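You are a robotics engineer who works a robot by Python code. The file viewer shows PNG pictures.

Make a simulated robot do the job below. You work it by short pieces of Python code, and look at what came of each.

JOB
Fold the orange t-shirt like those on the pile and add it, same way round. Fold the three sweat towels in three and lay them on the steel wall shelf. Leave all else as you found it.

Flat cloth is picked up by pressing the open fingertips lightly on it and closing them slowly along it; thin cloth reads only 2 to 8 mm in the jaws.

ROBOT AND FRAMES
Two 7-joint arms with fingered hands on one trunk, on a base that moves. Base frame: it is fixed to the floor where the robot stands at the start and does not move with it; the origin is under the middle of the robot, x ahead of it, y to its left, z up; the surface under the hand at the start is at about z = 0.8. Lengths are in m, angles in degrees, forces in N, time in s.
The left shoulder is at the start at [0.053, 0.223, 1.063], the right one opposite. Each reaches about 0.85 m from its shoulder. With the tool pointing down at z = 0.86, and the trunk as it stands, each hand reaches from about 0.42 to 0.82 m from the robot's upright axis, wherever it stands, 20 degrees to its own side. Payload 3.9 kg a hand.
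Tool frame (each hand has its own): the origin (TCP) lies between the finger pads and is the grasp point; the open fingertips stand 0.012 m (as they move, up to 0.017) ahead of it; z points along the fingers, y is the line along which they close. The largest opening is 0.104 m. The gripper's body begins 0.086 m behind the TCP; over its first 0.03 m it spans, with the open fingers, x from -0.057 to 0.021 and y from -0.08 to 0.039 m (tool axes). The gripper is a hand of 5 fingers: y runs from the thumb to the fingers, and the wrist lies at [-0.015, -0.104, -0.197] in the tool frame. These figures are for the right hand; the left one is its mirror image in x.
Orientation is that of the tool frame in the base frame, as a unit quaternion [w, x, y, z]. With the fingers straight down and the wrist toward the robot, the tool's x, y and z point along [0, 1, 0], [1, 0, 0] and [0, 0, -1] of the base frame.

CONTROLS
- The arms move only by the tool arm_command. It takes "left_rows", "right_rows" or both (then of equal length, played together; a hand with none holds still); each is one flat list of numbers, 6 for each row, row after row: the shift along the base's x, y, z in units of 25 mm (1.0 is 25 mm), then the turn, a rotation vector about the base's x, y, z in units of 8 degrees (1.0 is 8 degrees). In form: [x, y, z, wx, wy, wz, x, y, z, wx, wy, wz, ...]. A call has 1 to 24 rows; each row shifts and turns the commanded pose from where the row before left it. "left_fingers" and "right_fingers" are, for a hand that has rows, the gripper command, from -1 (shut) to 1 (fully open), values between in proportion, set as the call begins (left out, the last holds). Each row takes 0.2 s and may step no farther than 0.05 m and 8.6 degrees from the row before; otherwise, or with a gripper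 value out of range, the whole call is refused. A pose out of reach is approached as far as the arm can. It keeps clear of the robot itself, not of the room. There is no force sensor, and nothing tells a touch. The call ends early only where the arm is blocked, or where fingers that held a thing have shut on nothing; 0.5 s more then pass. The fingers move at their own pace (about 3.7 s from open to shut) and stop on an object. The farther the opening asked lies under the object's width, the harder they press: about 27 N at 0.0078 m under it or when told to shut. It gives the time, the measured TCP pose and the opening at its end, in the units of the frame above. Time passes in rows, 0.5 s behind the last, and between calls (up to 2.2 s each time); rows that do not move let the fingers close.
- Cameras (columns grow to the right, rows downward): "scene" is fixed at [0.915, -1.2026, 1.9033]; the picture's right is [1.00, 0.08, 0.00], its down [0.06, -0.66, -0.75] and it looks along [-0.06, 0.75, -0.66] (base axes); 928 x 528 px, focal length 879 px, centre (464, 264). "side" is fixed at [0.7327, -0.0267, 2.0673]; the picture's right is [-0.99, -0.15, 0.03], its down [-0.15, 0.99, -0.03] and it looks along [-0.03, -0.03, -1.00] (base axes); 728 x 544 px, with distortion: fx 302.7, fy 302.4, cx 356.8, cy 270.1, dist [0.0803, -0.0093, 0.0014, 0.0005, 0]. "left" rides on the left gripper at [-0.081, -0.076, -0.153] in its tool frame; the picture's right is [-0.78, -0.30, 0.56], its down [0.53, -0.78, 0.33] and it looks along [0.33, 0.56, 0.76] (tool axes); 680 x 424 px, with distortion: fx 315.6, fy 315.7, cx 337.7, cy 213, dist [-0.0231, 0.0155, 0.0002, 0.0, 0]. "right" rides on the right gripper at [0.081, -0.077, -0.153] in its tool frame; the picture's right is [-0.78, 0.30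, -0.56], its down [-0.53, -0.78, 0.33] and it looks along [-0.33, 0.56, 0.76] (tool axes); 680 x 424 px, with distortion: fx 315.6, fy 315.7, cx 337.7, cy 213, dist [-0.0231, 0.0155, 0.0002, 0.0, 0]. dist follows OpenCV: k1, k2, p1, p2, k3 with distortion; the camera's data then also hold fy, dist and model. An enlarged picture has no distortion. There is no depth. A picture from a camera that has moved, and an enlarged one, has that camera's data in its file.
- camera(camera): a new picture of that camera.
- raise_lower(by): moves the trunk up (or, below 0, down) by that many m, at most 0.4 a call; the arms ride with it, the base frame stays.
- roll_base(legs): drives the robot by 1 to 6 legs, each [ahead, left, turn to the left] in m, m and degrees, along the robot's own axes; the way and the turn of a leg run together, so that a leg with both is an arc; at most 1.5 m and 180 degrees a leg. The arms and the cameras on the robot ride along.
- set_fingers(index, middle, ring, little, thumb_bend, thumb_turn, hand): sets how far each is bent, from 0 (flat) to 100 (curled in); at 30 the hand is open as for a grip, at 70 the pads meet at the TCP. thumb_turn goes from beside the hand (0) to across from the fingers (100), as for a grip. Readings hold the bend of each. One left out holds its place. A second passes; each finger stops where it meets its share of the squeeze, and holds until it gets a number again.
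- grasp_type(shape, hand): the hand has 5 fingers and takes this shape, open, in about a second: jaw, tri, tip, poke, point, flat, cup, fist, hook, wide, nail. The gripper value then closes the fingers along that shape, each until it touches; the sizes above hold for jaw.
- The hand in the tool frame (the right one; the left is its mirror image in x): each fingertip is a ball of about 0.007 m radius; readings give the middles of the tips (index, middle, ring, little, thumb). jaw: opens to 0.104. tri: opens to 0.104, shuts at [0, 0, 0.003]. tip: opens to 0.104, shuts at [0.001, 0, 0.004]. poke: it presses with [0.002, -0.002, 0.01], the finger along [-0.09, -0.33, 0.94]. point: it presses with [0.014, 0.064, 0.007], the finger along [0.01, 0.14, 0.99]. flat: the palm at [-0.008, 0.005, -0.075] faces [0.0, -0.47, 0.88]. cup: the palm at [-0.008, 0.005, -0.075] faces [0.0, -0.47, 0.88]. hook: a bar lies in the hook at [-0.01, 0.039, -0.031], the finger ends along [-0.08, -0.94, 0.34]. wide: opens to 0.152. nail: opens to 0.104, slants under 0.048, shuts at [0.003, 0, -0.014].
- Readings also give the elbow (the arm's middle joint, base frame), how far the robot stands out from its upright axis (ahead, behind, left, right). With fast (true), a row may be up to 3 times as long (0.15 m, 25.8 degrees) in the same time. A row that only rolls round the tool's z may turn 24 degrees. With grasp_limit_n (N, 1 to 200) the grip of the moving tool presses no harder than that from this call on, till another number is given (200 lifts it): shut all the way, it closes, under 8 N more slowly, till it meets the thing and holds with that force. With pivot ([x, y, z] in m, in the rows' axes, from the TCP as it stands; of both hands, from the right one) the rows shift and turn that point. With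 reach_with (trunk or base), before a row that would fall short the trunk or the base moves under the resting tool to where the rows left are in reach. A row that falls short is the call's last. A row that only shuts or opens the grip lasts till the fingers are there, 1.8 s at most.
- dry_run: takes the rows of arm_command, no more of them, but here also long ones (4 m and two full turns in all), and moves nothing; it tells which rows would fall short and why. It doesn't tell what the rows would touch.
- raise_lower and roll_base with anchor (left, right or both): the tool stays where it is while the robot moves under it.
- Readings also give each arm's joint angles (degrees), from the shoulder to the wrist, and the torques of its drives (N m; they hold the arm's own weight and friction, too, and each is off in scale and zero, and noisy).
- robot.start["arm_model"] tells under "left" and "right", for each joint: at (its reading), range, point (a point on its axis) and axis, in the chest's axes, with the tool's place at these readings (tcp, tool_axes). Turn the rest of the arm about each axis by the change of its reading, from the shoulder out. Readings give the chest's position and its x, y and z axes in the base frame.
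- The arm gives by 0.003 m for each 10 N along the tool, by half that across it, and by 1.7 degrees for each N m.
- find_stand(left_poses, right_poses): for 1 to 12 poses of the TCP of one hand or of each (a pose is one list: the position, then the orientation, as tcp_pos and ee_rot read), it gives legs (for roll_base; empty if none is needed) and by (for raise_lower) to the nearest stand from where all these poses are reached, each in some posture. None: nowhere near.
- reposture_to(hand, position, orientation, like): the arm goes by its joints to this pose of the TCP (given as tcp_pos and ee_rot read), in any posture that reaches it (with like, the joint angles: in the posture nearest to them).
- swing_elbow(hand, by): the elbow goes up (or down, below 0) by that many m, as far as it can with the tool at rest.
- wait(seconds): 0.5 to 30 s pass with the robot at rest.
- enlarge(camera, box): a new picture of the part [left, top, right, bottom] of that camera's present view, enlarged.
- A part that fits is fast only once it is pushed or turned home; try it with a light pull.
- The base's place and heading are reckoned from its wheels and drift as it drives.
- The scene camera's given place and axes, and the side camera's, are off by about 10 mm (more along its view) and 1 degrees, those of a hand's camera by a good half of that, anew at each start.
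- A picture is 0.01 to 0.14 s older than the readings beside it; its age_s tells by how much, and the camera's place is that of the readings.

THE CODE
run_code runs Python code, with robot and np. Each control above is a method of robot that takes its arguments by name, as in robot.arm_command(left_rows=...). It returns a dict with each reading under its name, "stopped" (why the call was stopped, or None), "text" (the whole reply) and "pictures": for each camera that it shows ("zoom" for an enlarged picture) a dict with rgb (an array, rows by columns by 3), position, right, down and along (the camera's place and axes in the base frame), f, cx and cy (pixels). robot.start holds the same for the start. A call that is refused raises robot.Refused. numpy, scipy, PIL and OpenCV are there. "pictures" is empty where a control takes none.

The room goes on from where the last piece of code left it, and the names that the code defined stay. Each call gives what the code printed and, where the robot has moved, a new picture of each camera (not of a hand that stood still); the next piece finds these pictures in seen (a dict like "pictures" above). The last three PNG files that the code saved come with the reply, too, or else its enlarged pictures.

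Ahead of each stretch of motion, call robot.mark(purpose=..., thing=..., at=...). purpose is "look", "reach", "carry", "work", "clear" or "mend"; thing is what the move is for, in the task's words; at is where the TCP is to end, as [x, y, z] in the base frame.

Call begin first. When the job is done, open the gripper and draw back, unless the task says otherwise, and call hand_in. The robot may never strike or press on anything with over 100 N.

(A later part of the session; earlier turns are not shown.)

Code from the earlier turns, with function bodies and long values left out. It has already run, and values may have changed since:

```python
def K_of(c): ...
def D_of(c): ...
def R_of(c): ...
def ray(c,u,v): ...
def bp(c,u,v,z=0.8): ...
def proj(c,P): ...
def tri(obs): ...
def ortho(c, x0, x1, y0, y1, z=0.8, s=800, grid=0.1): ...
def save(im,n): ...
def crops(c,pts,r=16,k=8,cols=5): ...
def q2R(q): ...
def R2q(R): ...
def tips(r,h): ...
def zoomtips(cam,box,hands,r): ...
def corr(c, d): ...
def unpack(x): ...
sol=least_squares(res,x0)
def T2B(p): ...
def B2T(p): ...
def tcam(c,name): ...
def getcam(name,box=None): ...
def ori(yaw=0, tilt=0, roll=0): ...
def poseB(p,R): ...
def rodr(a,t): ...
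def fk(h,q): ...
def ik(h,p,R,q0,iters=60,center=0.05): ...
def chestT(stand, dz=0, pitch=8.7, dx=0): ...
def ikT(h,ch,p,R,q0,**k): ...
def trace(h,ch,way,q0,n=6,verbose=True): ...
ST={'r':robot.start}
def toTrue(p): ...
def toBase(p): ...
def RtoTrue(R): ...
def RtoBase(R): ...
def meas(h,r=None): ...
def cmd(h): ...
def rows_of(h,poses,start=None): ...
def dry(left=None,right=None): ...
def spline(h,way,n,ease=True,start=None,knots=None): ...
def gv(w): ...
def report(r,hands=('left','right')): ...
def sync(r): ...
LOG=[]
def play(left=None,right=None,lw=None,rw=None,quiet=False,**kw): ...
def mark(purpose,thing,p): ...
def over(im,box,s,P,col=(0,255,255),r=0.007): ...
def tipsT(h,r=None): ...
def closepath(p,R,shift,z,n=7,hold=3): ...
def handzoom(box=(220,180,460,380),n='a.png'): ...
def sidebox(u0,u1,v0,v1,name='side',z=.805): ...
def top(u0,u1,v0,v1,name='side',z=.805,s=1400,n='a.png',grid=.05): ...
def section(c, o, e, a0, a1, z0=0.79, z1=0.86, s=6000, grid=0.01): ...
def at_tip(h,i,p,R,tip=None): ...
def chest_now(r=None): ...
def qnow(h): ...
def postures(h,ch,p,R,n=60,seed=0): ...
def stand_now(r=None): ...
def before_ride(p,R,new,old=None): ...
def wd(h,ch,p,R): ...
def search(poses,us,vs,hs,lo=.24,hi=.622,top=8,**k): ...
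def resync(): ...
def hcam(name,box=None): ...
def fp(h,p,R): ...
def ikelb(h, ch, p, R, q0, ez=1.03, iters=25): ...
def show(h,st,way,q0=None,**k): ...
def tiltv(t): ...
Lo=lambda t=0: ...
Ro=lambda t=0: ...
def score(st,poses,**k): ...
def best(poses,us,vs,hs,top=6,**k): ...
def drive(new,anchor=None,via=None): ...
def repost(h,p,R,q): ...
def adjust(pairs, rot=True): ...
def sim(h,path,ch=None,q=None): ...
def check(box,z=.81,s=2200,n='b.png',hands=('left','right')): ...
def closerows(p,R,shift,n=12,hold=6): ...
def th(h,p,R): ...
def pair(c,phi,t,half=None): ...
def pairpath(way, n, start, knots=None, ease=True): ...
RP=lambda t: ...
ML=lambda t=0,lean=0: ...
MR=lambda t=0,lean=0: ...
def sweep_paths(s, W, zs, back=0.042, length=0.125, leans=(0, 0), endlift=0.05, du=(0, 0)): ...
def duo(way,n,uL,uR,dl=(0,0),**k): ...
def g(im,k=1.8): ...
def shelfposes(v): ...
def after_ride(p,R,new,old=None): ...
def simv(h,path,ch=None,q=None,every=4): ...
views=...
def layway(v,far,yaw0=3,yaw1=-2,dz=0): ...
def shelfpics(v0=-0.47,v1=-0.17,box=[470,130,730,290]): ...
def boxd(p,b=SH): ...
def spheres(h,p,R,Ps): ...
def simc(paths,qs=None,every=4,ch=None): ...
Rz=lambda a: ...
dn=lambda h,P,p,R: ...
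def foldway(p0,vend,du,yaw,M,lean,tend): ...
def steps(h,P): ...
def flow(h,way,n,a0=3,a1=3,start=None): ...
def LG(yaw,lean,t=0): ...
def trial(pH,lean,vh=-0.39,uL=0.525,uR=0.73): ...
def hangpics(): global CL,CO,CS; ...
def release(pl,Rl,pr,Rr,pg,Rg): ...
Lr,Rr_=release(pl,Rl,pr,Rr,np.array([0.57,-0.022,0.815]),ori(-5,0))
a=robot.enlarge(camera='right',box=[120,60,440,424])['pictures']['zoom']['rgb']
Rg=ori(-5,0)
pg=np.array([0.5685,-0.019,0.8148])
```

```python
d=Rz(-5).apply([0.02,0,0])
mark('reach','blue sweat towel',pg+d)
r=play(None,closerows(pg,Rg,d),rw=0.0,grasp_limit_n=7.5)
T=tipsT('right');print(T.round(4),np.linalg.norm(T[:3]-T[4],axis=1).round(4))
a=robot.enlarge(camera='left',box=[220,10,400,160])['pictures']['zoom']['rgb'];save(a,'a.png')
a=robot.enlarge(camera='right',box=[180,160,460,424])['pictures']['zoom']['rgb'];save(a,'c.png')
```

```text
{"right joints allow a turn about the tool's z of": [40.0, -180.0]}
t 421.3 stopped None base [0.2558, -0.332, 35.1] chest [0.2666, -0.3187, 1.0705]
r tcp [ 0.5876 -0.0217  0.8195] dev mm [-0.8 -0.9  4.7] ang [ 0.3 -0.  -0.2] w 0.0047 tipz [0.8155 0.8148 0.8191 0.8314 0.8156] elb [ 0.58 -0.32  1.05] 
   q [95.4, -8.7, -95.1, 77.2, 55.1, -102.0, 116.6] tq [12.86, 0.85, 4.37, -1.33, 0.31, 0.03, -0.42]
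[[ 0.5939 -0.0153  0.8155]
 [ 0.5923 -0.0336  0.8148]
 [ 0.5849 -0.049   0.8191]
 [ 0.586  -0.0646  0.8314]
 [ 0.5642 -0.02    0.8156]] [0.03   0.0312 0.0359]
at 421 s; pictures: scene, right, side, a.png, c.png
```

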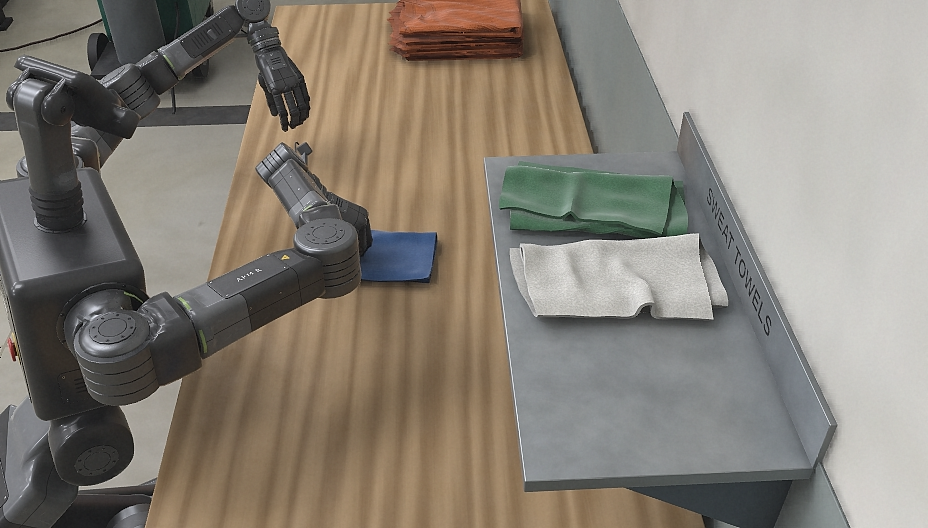

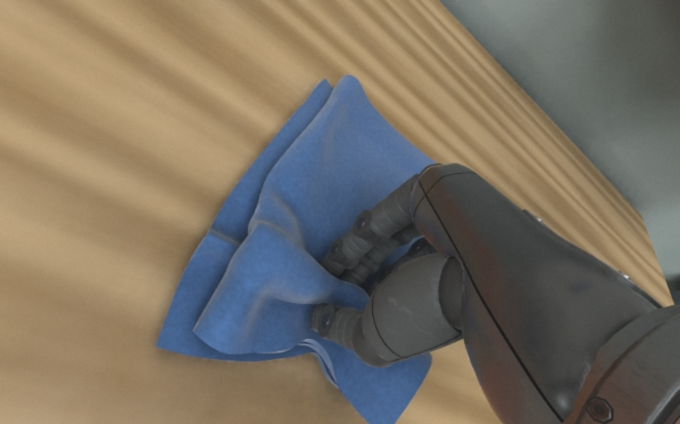

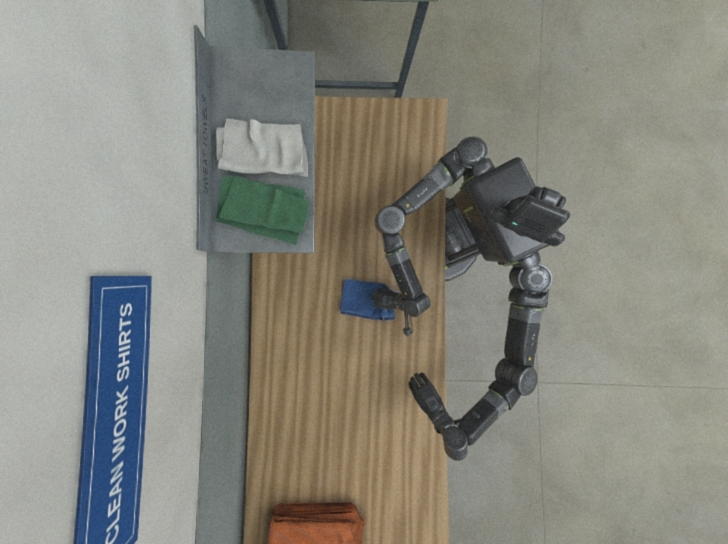

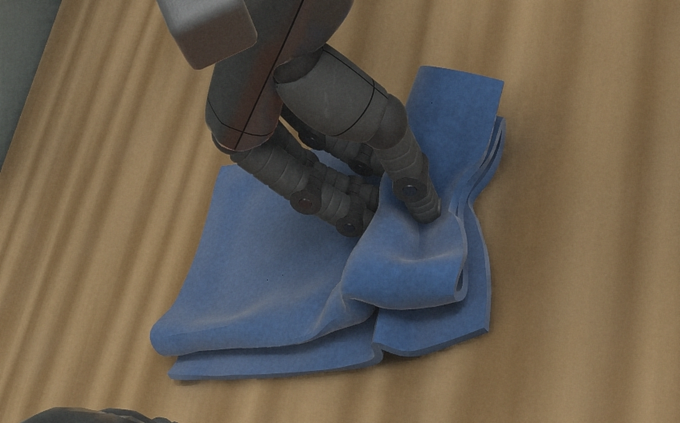

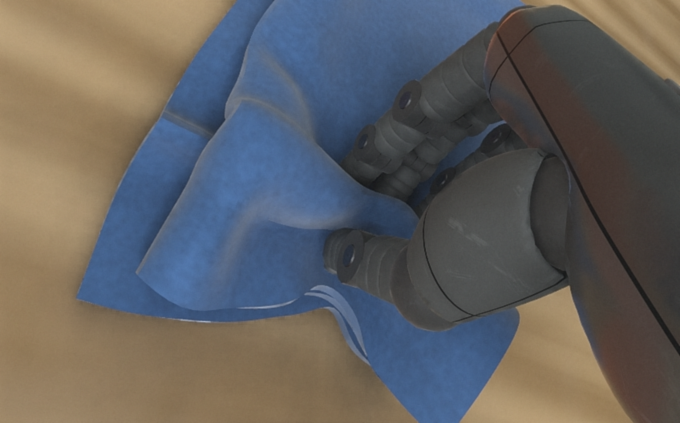

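```python
vB=-0.68
way=[([0.606,-0.027,0.868],ori(-5,6)),([0.66,-0.06,1.0],ori(-5,24)),([0.70,-0.19,1.2],ori(-4,44)),([0.735,-0.42,1.37],ori(-1,57)),([0.83,-0.61,1.41],ori(0,63)),([0.93,vB+0.005,1.405],ori(0,66)),([0.985,vB,1.375],ori(0,68))]
PB=flow('right',way,40,a0=5,a1=4)
print(steps('right',PB));qs=simc({'right':PB})
for i in(6,8,10,12):print(i,PB[i][0].round(3))
d=robot.dry_run(right_rows=rows_of('right',PB[1::2])[0]);print(d['text'][:600])
```

```text
(np.float64(0.03443194071236504), np.float64(4.183323550084522))
0 r [ 0.59 -0.02  0.82] e0.000 q[  96   -9  -96   76   55 -102  116] elbz 1.05 sh 0.196 hh 9.000
4 r [ 0.62 -0.03  0.89] e0.000 q[ 104   -8  -96   79   56 -106  115] elbz 1.10 sh 0.184 hh 9.000
8 r [ 0.66 -0.06  1.01] e0.000 q[ 118   -4  -98   85   55 -111  111] elbz 1.17 sh 0.160 hh 9.000
12 r [ 0.69 -0.12  1.12] e0.000 q[ 132    5  -99   95   55 -113  106] elbz 1.24 sh 0.122 hh 9.000
16 r [ 0.7  -0.2   1.22] e0.000 q[ 145   19 -100  105   53 -111   98] elbz 1.29 sh 0.127 hh 9.000
20 r [ 0.72 -0.3   1.3 ] e0.000 q[ 154   34  -99  111   51 -105   85] elbz 1.30 sh 0.177 hh 9.000
24 r [ 0.73 -0.41  1.37] e0.000 q[159  51 -95 113  47 -97  67] elbz 1.26 sh 0.225 hh 9.000
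28 r [ 0.77 -0.53  1.4 ] e0.000 q[158  67 -88 107  45 -84  48] elbz 1.19 sh 0.242 hh 9.000
32 r [ 0.85 -0.63  1.41] e0.000 q[152  75 -83  93  46 -64  32] elbz 1.15 sh 0.239 hh 9.000
36 r [ 0.95 -0.68  1.4 ] e0.000 q[141  72 -83  71  48 -41  24] elbz 1.15 sh 0.180 hh 9.000
39 r [ 0.98 -0.68  1.38] e0.000 q[136  72 -82  67  46 -34  26] elbz 1.14 sh 0.153 hh 9.000
min shelf 0.117, hands 9.000
6 [ 0.641 -0.044  0.948]
8 [ 0.662 -0.062  1.006]
10 [ 0.675 -0.09   1.064]
12 [ 0.685 -0.124  1.118]
every row is in reach
right fingertips at the last pose, as now bent (base frame): [[1.101, -0.539, 1.378], [1.104, -0.556, 1.378], [1.101, -0.574, 1.375], [1.093, -0.59, 1.381], [1.092, -0.547, 1.352]]
at 421 s; pictures: scene, side
```

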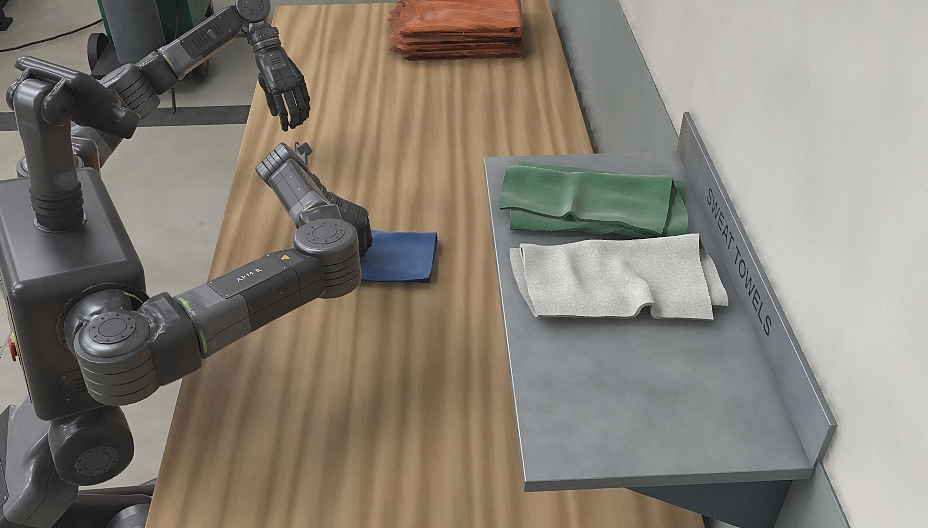

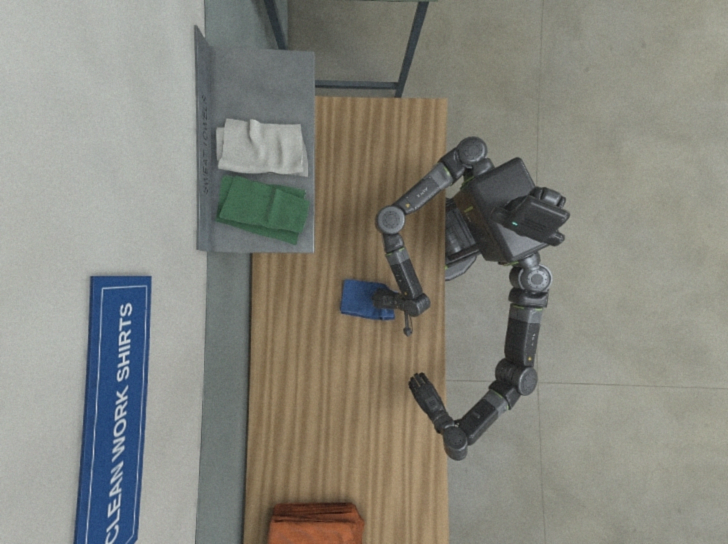

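```python
mark('carry','blue sweat towel',PB[-1][0])
r=play(None,PB[:7])
T=tipsT('right');print(T.round(4),np.linalg.norm(T[:3]-T[4],axis=1).round(4))
a=getcam('left');save(a['rgb'],'a.png')
```

```text
{"right joints allow a turn about the tool's z of": [40.0, -190.0]}
t 423.4 stopped None base [0.2558, -0.3319, 35.1] chest [0.2677, -0.3176, 1.0703]
r tcp [ 0.6403 -0.0445  0.9483] dev mm [-0.3 -0.7  0.4] ang [ 0.   0.1 -0. ] w 0.0 tipz [0.9447 0.9436 0.9482 0.9606 0.9386] elb [ 0.59 -0.33  1.13] 
   q [110.3, -5.6, -95.3, 82.9, 53.8, -110.3, 112.6] tq [16.43, 1.54, 6.7, -2.32, -1.02, -0.49, -0.25]
[[ 0.6432 -0.0382  0.9447]
 [ 0.6445 -0.056   0.9436]
 [ 0.6381 -0.0724  0.9482]
 [ 0.6352 -0.087   0.9606]
 [ 0.6215 -0.0428  0.9386]] [0.023  0.027  0.0353]
at 423 s; pictures: scene, right, side, a.png
```

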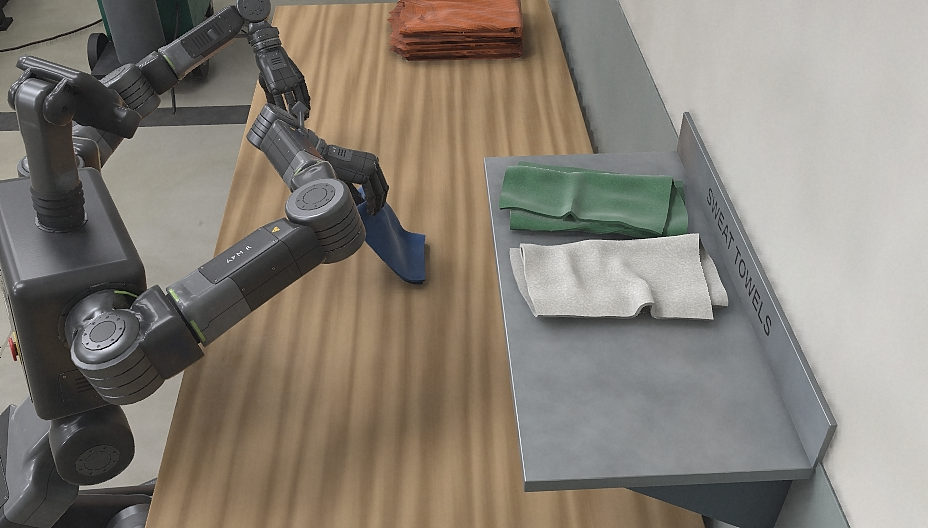

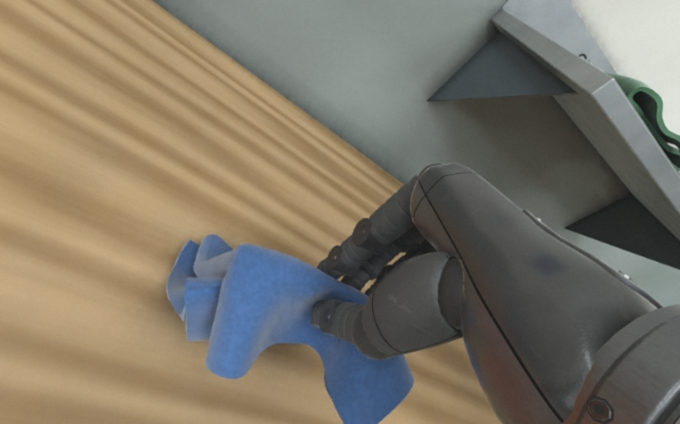

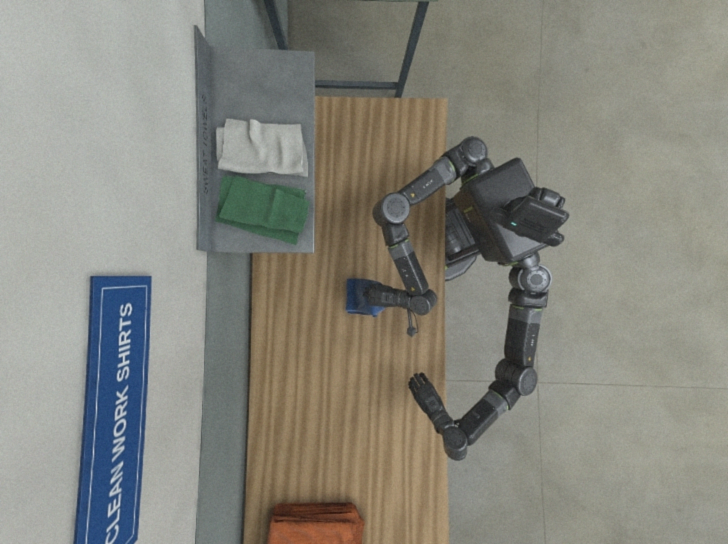

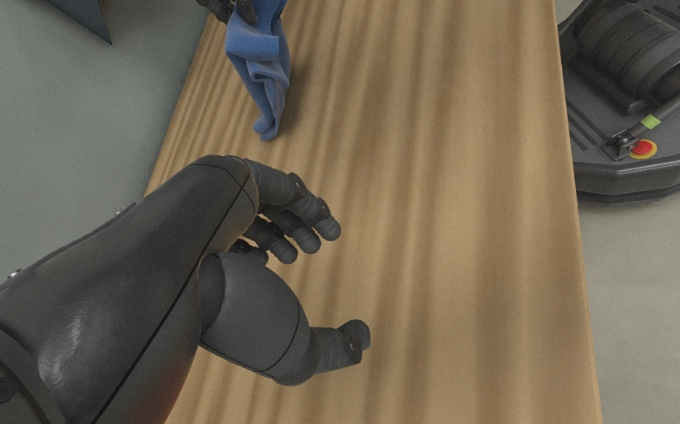

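```python
a=robot.enlarge(camera='left',box=[160,0,360,150])['pictures']['zoom']['rgb'];save(np.clip(a*1.3,0,255).astype(np.uint8),'a.png')
a=robot.enlarge(camera='right',box=[140,200,460,424])['pictures']['zoom']['rgb'];save(a,'c.png')
a=getcam('scene',[320,160,470,300]);save(np.clip(a['rgb']*1.4,0,255).astype(np.uint8),'b.png')
print(ST['r']['right_bend'])
```

```text
[69.0, 70.0, 71.0, 72.0, 67.0, 100.0]
at 424 s; pictures: a.png, c.png, b.png
```

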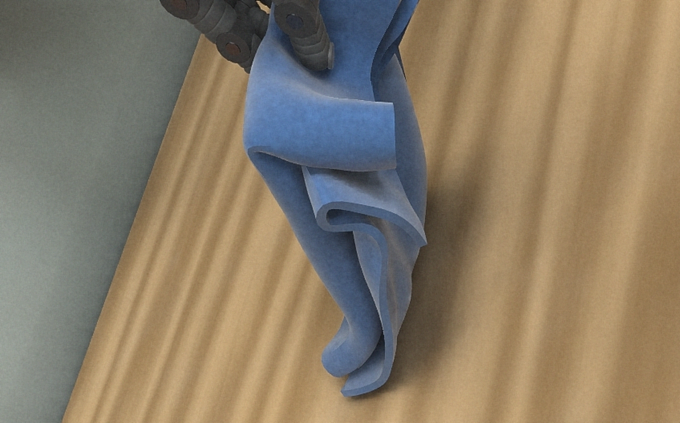

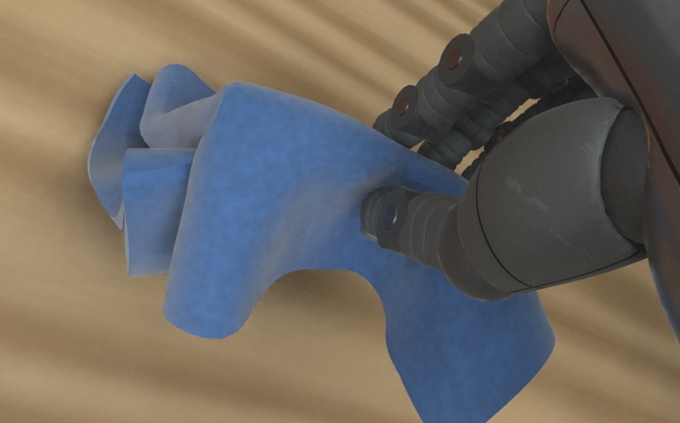

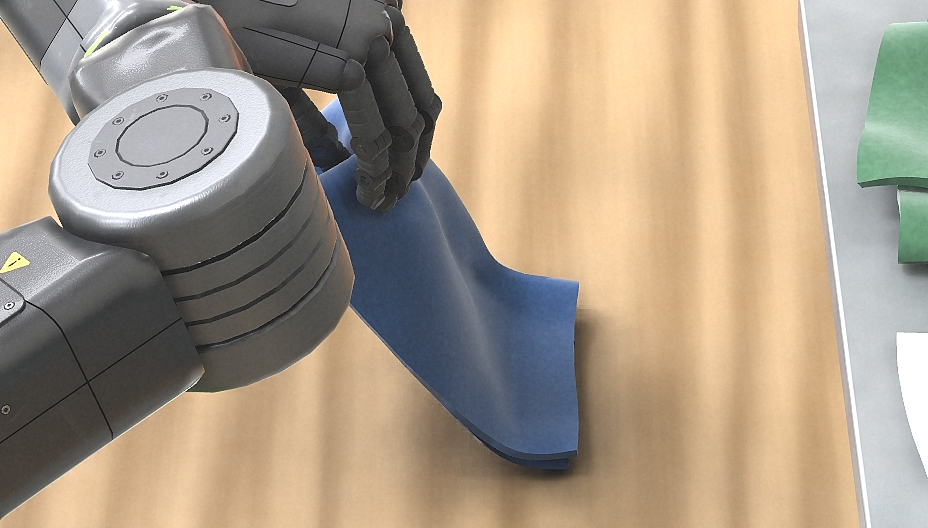

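```python
CL=getcam('left',[200,0,330,110]);save(np.clip(CL['rgb']*1.5,0,255).astype(np.uint8),'a.png')
CR=getcam('right',[150,210,330,400]);save(np.clip(CR['rgb']*1.2,0,255).astype(np.uint8),'c.png')
CD=getcam('side',[335,270,400,330]);save(np.clip(CD['rgb']*1.4,0,255).astype(np.uint8),'b.png')
```

```text
at 424 s; pictures: a.png, c.png, b.png
```

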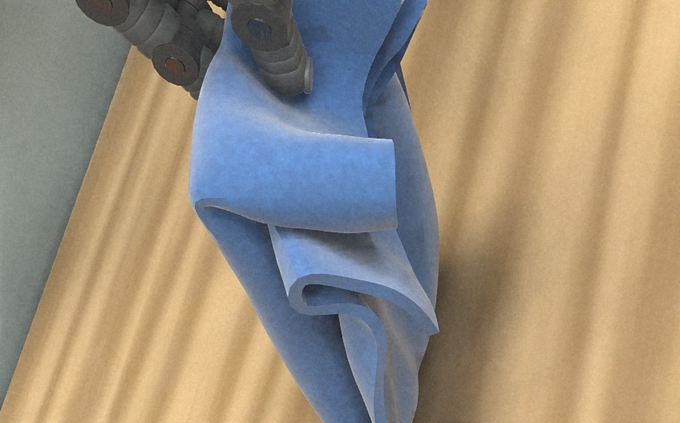

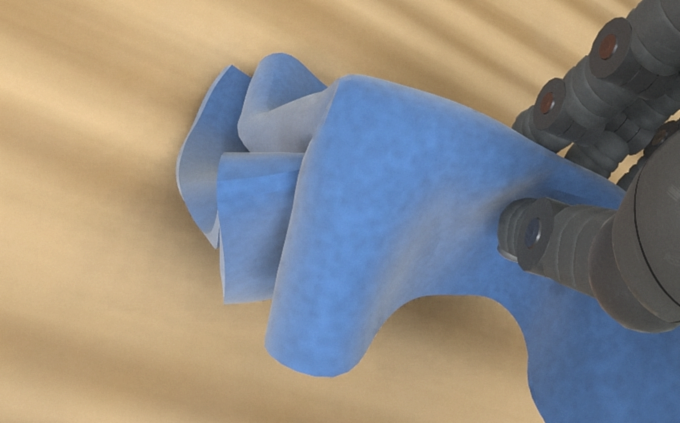

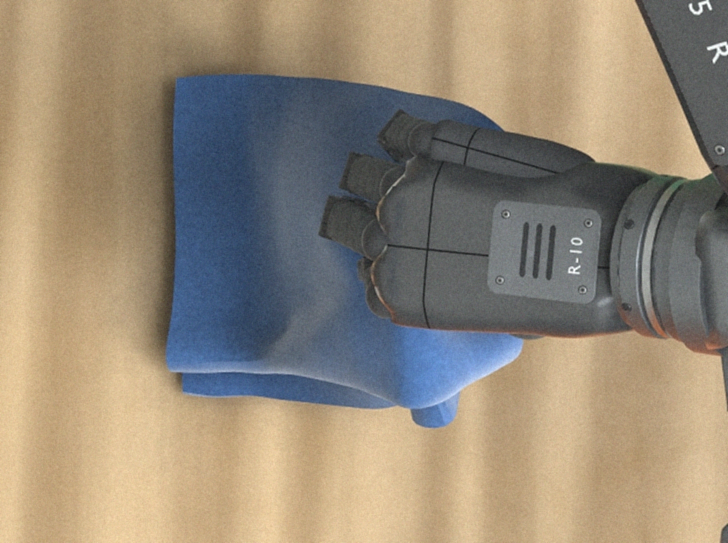

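```python
CSD=CD
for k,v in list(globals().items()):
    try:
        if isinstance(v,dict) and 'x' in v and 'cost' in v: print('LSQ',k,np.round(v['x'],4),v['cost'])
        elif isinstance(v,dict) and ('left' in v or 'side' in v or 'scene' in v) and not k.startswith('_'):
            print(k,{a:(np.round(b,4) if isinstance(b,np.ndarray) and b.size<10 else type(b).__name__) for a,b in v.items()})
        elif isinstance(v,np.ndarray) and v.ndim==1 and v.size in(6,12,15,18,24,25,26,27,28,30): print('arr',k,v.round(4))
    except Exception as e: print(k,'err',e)
print(CL['position'],CR['position'],CSD['position'])
```

```text
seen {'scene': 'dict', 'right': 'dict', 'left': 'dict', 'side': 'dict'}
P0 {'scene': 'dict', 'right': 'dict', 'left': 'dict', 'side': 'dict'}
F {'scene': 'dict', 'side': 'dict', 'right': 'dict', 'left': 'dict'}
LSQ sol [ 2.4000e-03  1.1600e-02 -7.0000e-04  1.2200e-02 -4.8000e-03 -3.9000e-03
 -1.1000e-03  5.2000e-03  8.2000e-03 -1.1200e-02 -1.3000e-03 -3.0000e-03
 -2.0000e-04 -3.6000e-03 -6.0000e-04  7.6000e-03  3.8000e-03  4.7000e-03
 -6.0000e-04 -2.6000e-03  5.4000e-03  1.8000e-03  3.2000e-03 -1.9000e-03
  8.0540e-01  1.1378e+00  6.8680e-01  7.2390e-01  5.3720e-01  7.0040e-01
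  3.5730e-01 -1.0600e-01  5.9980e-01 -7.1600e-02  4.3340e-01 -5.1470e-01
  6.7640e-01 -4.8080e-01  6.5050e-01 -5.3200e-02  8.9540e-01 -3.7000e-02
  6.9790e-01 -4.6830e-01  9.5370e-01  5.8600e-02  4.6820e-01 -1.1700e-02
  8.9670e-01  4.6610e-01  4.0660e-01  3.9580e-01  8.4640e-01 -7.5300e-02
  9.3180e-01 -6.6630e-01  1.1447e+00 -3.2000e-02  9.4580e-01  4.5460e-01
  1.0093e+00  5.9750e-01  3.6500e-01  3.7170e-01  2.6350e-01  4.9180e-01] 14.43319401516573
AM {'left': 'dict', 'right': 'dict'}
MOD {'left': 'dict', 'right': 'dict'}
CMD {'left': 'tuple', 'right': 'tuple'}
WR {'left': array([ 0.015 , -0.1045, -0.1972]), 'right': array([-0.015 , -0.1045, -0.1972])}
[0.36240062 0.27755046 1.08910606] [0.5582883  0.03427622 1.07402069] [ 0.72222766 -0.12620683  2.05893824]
at 424 s; pictures: none, as the robot has not moved
```

```python
X=sol.x[:24].reshape(4,6)
raw={'left':robot.enlarge(camera='left',box=[200,0,330,110])['pictures']['zoom'],'right':robot.enlarge(camera='right',box=[150,210,330,400])['pictures']['zoom'],'side':robot.enlarge(camera='side',box=[335,270,400,330])['pictures']['zoom']}
ref={'left':CL,'right':CR,'side':CSD}
for n in raw:
    for i in range(4):
        CD={n:X[i]};c=tcam(raw[n],n);print(n,i,(np.array(c['position'])-ref[n]['position']).round(4),np.linalg.norm(np.array(c['along'])-ref[n]['along']).round(4))
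```

```text
left 0 [-0.0048  0.015  -0.0018] 0.0132
left 1 [ 0.0027  0.0066 -0.0044] 0.0138
left 2 [-0.0038  0.0009  0.0046] 0.0058
left 3 [0. 0. 0.] 0.0
right 0 [-0.0105 -0.0092 -0.0067] 0.0098
right 1 [ 0.0002 -0.0069 -0.0104] 0.0195
right 2 [0. 0. 0.] 0.0
right 3 [ 0.0036 -0.0025 -0.0042] 0.0058
side 0 [-0.0033  0.0067  0.0088] 0.0237
side 1 [0. 0. 0.] 0.0
side 2 [-0.0007 -0.0086  0.0091] 0.0195
side 3 [-0.0004 -0.0078  0.003 ] 0.0138
at 424 s; pictures: 575_zoom.png, 576_zoom.png, 577_zoom.png
```

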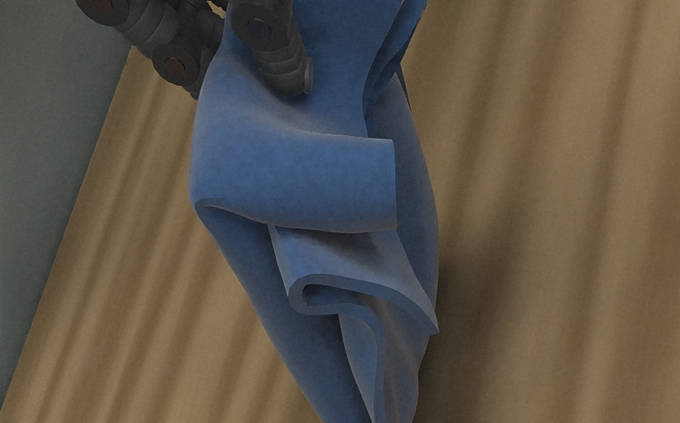

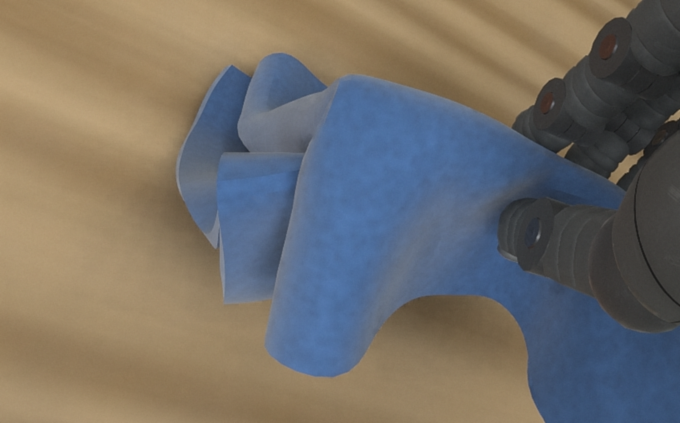

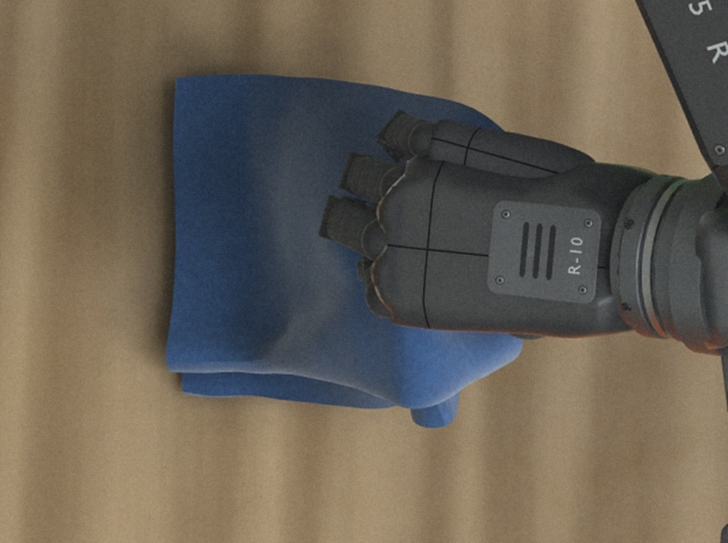

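```python
CD={'scene':X[0].copy(),'side':X[1].copy(),'right':X[2].copy(),'left':X[3].copy()}
HL=hcam('left',[200,0,330,110]);HR=hcam('right',[150,210,330,400])
for nm,a,b in [('bottom corner',(437,332),(225,301)),('bottom ridge',(290,296),(220,155)),('top ridge',(196,205),(338,80)),('top corner',(397,195),(290,370))]:
    p,e=tri([(HL,*a),(HR,*b)]);print(nm,p.round(3),np.round(e,4))
for nm,a,b in [('bottom ridge',(412,420),(220,155))]:
    p,e=tri([(CSD,*a),(HR,*b)]);print(nm,p.round(3),np.round(e,4))
print(tipsT('right').round(3))
import re
for l in LOG:
    m=re.search(r'time_s: ([\d.]+)',l);b=re.search(r'right_bend: (\[.*?\])',l);p=re.search(r'right_tcp_pos: (\[.*?\])',l);f=re.search(r'right_fingertips: (\[\[.*?\]\])',l)
    if m and b and f and float(m.group(1))>200:
        F_=np.array(eval(f.group(1)));g=np.linalg.norm(F_[0]-F_[4])
        if g<0.04: print(m.group(1),b.group(1),p.group(1),round(g,4))
```

```text
bottom corner [0.613 0.005 0.86 ] [0.0002 0.0002]
bottom ridge [0.623 0.029 0.913] [0.0003 0.0003]
top ridge [0.633 0.017 0.945] [0. 0.]
top corner [ 0.587 -0.002  0.907] [0.0022 0.0022]
bottom ridge [0.627 0.029 0.907] [0.0001 0.0001]
[[ 0.643 -0.038  0.945]
 [ 0.644 -0.056  0.944]
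 [ 0.638 -0.072  0.948]
 [ 0.635 -0.087  0.961]
 [ 0.621 -0.043  0.939]]
203.2 [68.0, 71.0, 72.0, 72.0, 70.0, 100.0] [0.6021, -0.1956, 1.2049] 0.0167
207.2 [68.0, 71.0, 72.0, 72.0, 70.0, 100.0] [0.6307, -0.364, 1.068] 0.0167
211.0 [68.0, 71.0, 72.0, 72.0, 70.0, 100.0] [0.6088, -0.178, 0.9248] 0.016
214.0 [68.0, 71.0, 72.0, 72.0, 70.0, 100.0] [0.6236, -0.2851, 0.8336] 0.016
226.6 [69.0, 70.0, 72.0, 72.0, 65.0, 100.0] [0.4885, -0.2561, 0.8201] 0.0271
231.2 [70.0, 70.0, 72.0, 72.0, 62.0, 100.0] [0.593, -0.4799, 1.2602] 0.0245
240.0 [69.0, 70.0, 72.0, 72.0, 64.0, 100.0] [1.1031, -0.1559, 1.3257] 0.0247
243.2 [68.0, 70.0, 72.0, 72.0, 66.0, 100.0] [1.1178, -0.1721, 1.3786] 0.0231
249.6 [70.0, 71.0, 72.0, 72.0, 67.0, 100.0] [0.9539, -0.195, 1.1663] 0.0217
252.9 [70.0, 71.0, 72.0, 72.0, 65.0, 100.0] [0.976, -0.1934, 1.1679] 0.0204
257.2 [67.0, 70.0, 72.0, 72.0, 65.0, 100.0] [1.1408, -0.1865, 1.3615] 0.0216
263.8 [70.0, 71.0, 72.0, 72.0, 65.0, 100.0] [0.9754, -0.2096, 1.1662] 0.0191
277.6 [70.0, 71.0, 72.0, 72.0, 67.0, 100.0] [0.8897, -0.3117, 0.815] 0.0185
282.1 [70.0, 71.0, 72.0, 72.0, 68.0, 100.0] [0.8655, -0.0849, 0.8297] 0.0197
293.8 [71.0, 71.0, 72.0, 44.0, 57.0, 100.0] [0.7638, -0.1381, 0.8197] 0.0285
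299.3 [71.0, 71.0, 72.0, 44.0, 58.0, 100.0] [1.161, -0.351, 1.3714] 0.0247
305.1 [71.0, 72.0, 72.0, 44.0, 60.0, 100.0] [1.0064, -0.3719, 1.1659] 0.023
308.3 [71.0, 71.0, 72.0, 44.0, 60.0, 100.0] [1.0756, -0.3638, 1.1818] 0.024
311.4 [71.0, 71.0, 72.0, 44.0, 60.0, 100.0] [0.9998, -0.3732, 1.1725] 0.0228
315.6 [71.0, 71.0, 72.0, 44.0, 60.0, 100.0] [0.8815, -0.3958, 1.165] 0.0212
316.9 [71.0, 71.0, 66.0, 44.0, 60.0, 100.0] [0.8815, -0.3959, 1.165] 0.0212
318.3 [71.0, 71.0, 57.0, 44.0, 60.0, 100.0] [0.8812, -0.3959, 1.1525] 0.0212
319.7 [71.0, 71.0, 49.0, 44.0, 61.0, 100.0] [0.8814, -0.3961, 1.1664] 0.0212
321.1 [71.0, 71.0, 40.0, 44.0, 61.0, 100.0] [0.8813, -0.3961, 1.1664] 0.0212
323.6 [71.0, 72.0, 36.0, 44.0, 60.0, 100.0] [0.9279, -0.3888, 1.1608] 0.0221
356.2 [69.0, 70.0, 72.0, 72.0, 70.0, 100.0] [0.8156, -0.6883, 0.8153] 0.0184
362.1 [69.0, 70.0, 72.0, 72.0, 70.0, 100.0] [0.7443, -0.1601, 1.3301] 0.0177
372.4 [68.0, 71.0, 72.0, 72.0, 70.0, 100.0] [0.7915, -0.1746, 1.3147] 0.019
377.2 [68.0, 71.0, 72.0, 72.0, 70.0, 100.0] [0.7915, -0.175, 1.3149] 0.019
381.3 [68.0, 71.0, 72.0, 72.0, 70.0, 100.0] [0.7917, -0.1749, 1.3148] 0.019
384.6 [69.0, 71.0, 72.0, 72.0, 70.0, 100.0] [0.8004, -0.2944, 1.2319] 0.0171
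394.8 [69.0, 71.0, 72.0, 72.0, 70.0, 100.0] [0.7527, 0.0822, 0.8226] 0.0171
405.3 [68.0, 71.0, 72.0, 72.0, 70.0, 100.0] [0.732, -0.124, 0.8148] 0.0186
410.2 [69.0, 71.0, 72.0, 72.0, 70.0, 100.0] [0.719, 0.1016, 0.8303] 0.0186
421.3 [70.0, 70.0, 72.0, 72.0, 61.0, 100.0] [0.6132, 0.0518, 0.8195] 0.03
423.4 [69.0, 70.0, 71.0, 72.0, 67.0, 100.0] [0.6685, 0.0365, 0.9483] 0.023
at 424 s; pictures: 578_zoom.png, 579_zoom.png
```

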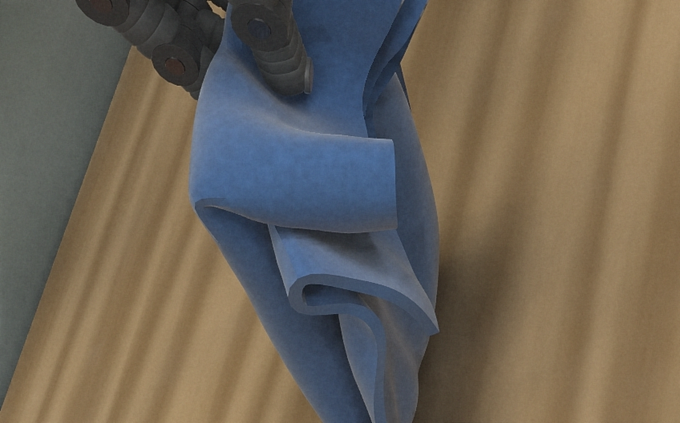

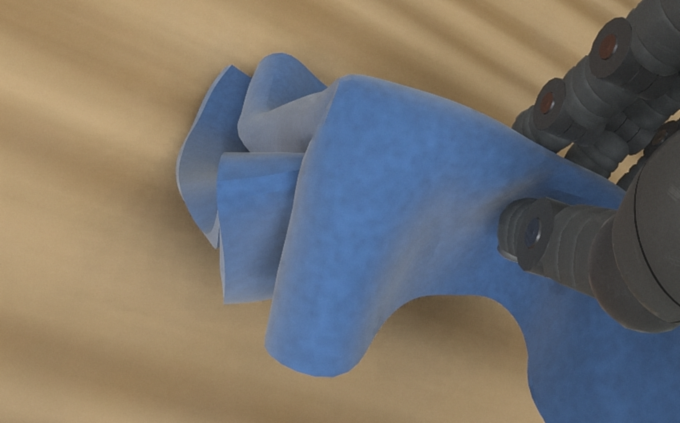

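```python
way=[([0.665,-0.066,1.015],ori(-5,25)),([0.70,-0.19,1.2],ori(-4,44)),([0.735,-0.42,1.375],ori(-1,57)),([0.83,-0.61,1.415],ori(0,63)),([0.93,vB+0.005,1.41],ori(0,66)),([0.985,vB,1.385],ori(0,68))]
PB=flow('right',way,36,a0=3,a1=5);print(steps('right',PB))
mark('carry','blue sweat towel',PB[-1][0])
r=play(None,PB)
T=tipsT('right');print(T.round(4),np.linalg.norm(T[:3]-T[4],axis=1).round(4))
CS=getcam('scene',[520,130,880,490]);save(CS['rgb'],'b.png')
top(0.8,1.15,-0.82,-0.5,'side',z=1.16,s=2400,n='c.png')
```

```text
(np.float64(0.03255854087668218), np.float64(3.155294680732589))
{"right joints allow a turn about the tool's z of": [60.0, -150.0]}
{"right joints allow a turn about the tool's z of": [100.0, -10.0]}
t 433.9 stopped None base [0.2558, -0.3319, 35.1] chest [0.2688, -0.3208, 1.0698]
r tcp [ 0.9837 -0.681   1.3853] dev mm [-1.3 -1.   0.3] ang [ 0.1 -0.2  0.1] w 0.0 tipz [1.3865 1.3862 1.3853 1.3918 1.3658] elb [ 0.56 -0.75  1.14] 
   q [136.6, 70.8, -80.3, 65.8, 47.3, -35.4, 23.6] tq [10.45, -8.73, 6.03, 0.5, -0.44, 1.37, -0.25]
[[ 0.9882 -0.6742  1.3865]
 [ 0.9913 -0.6921  1.3862]
 [ 0.984  -0.709   1.3853]
 [ 0.9734 -0.7238  1.3918]
 [ 0.9804 -0.6808  1.3658]] [0.0231 0.0257 0.0345]
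at 435 s; pictures: scene, right, side, b.png, c.png
```

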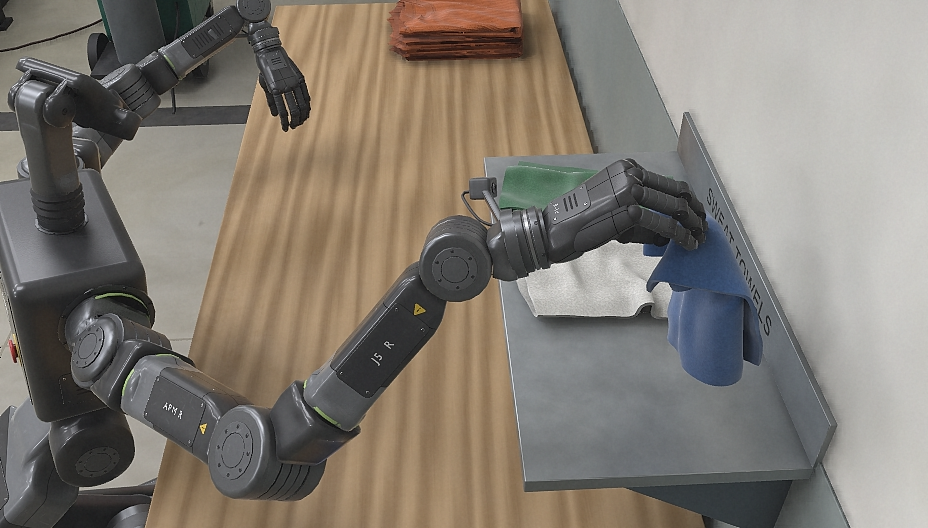

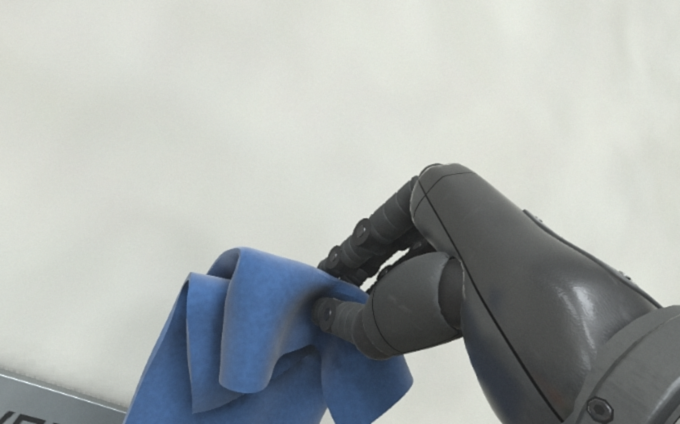

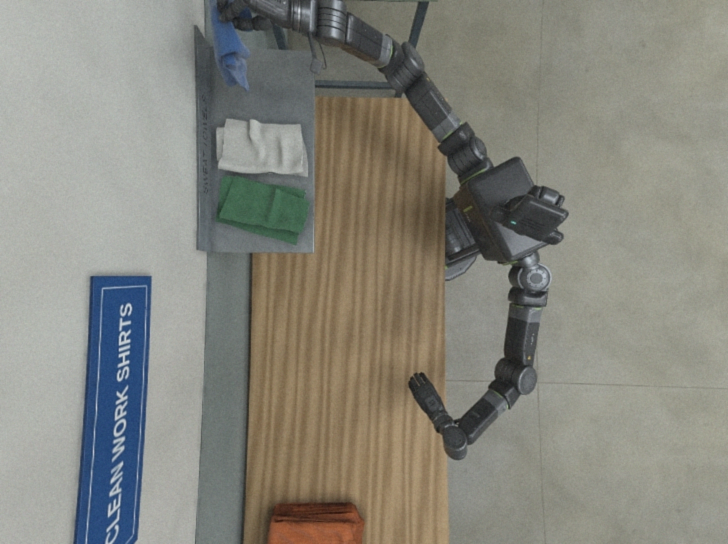

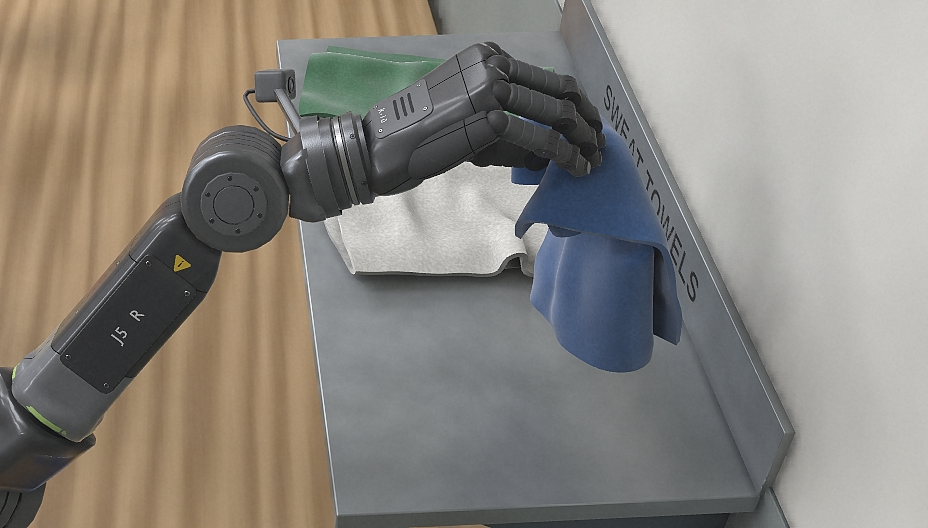

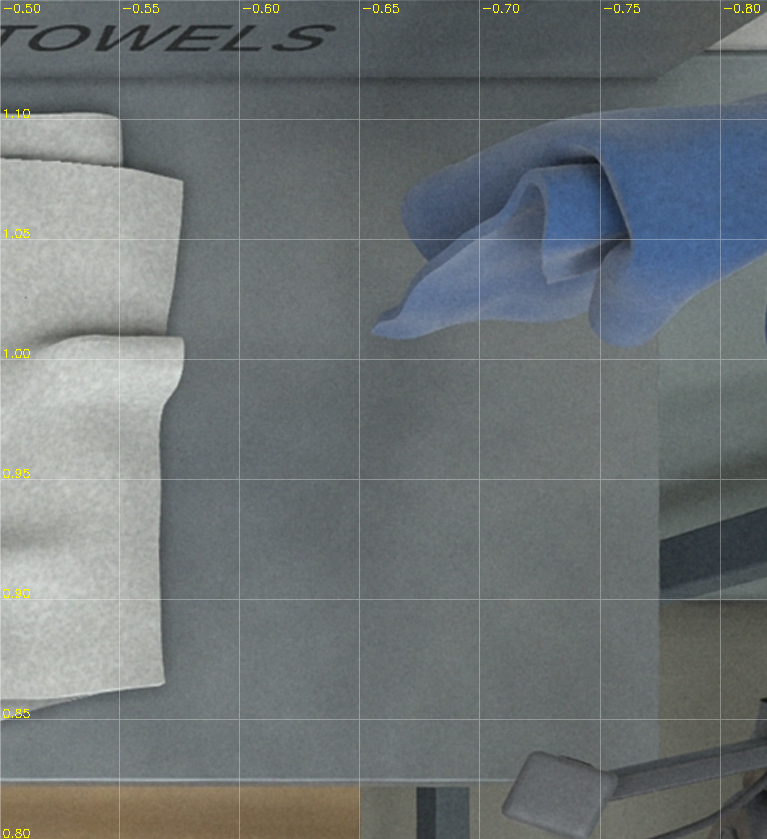

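```python
C1=getcam('scene',[620,200,800,400]);save(np.clip(C1['rgb']*1.4,0,255).astype(np.uint8),'a.png')
C2=getcam('side',[190,0,290,100]);save(np.clip(C2['rgb']*1.3,0,255).astype(np.uint8),'b.png')
C3=hcam('left');save(C3['rgb'],'c.png')
```

```text
at 438 s; pictures: a.png, b.png, c.png
```

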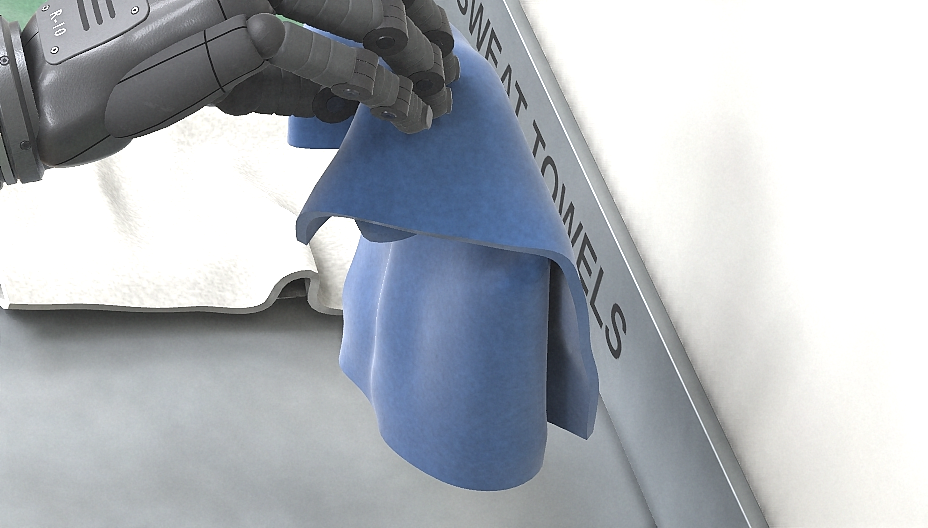

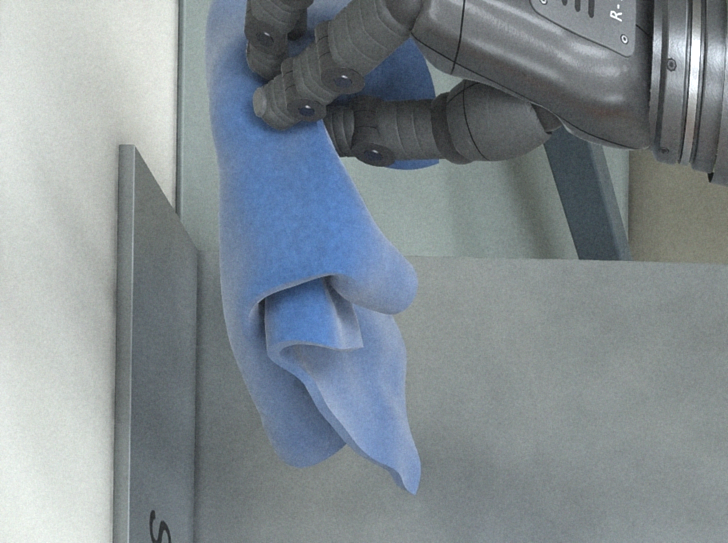

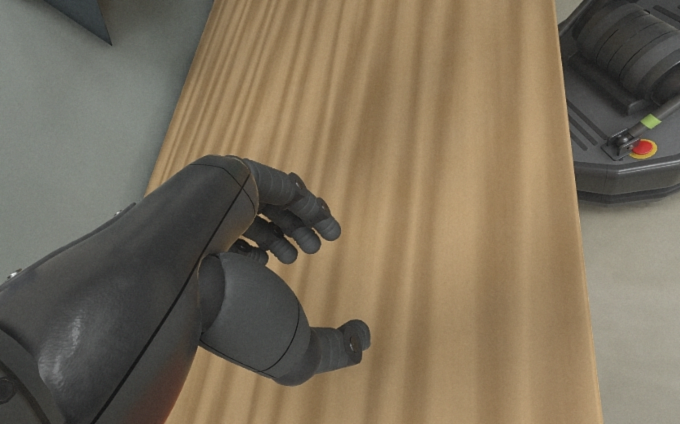

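```python
p,e=tri([(C1,340,368),(C2,415,492)]);print('bottom far-left corner',p.round(3),np.round(e,4))
for z in(1.17,1.19,1.21):print(z,'top far-right corner',bp(C1,587,438,z).round(3),'right fold',bp(C1,480,490,z).round(3),'left fold',bp(C2,305,466,z).round(3))
way=[([0.988,vB,1.358],ori(0,67)),([0.968,vB,1.333],ori(0,61)),([0.92,vB,1.303],ori(0,47)),([0.865,vB,1.272],ori(0,32)),([0.82,vB,1.247],ori(0,21)),([0.797,vB,1.215],ori(0,13)),([0.792,vB,1.185],ori(0,8))]
PL=flow('right',way,24,a0=3,a1=3);print(steps('right',PL));qs=simc({'right':PL},every=3)
d=robot.dry_run(right_rows=rows_of('right',PL)[0]);print(d['text'][:300])
```

```text
bottom far-left corner [ 0.999 -0.64   1.18 ] [0.0005 0.0005]
1.17 top far-right corner [ 1.097 -0.677  1.17 ] right fold [ 1.044 -0.704  1.17 ] left fold [ 1.058 -0.658  1.17 ]
1.19 top far-right corner [ 1.087 -0.695  1.19 ] right fold [ 1.036 -0.721  1.19 ] left fold [ 1.05  -0.646  1.19 ]
1.21 top far-right corner [ 1.077 -0.713  1.21 ] right fold [ 1.027 -0.738  1.21 ] left fold [ 1.043 -0.634  1.21 ]
(np.float64(0.01715591376452218), np.float64(3.1827814975525808))
0 r [ 0.99 -0.68  1.38] e0.000 q[135  71 -80  67  46 -35  25] elbz 1.14 sh 0.153 hh 9.000
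3 r [ 0.98 -0.68  1.34] e0.000 q[133  75 -79  73  46 -39  27] elbz 1.12 sh 0.143 hh 9.000
6 r [ 0.95 -0.68  1.32] e0.000 q[135  77 -78  79  51 -52  24] elbz 1.12 sh 0.155 hh 9.000
9 r [ 0.92 -0.68  1.3 ] e0.000 q[137  78 -75  81  55 -66  21] elbz 1.12 sh 0.140 hh 9.000
12 r [ 0.88 -0.68  1.28] e0.000 q[138  77 -73  83  58 -79  19] elbz 1.12 sh 0.122 hh 9.000
15 r [ 0.85 -0.68  1.26] e0.000 q[140  77 -71  85  61 -91  19] elbz 1.13 sh 0.103 hh 9.000
18 r [ 0.81 -0.68  1.24] e0.000 q[ 140   78  -70   86   65 -102   20] elbz 1.13 sh 0.081 hh 9.000
21 r [ 0.79 -0.68  1.2 ] e0.000 q[ 138   80  -70   89   68 -107   22] elbz 1.12 sh 0.048 hh 9.000
23 r [ 0.79 -0.68  1.18] e0.000 q[ 136   81  -70   89   69 -107   22] elbz 1.11 sh 0.038 hh 9.000
min shelf 0.038, hands 9.000
every row is in reach
right fingertips at the last pose, as now bent (base frame): [[0.908, -0.565, 1.182], [0.912, -0.583, 1.18], [0.911, -0.6, 1.184], [0.912, -0.615, 1.197], [0.887, -0.575, 1.179]]
at 439 s; pictures: scene, side
```

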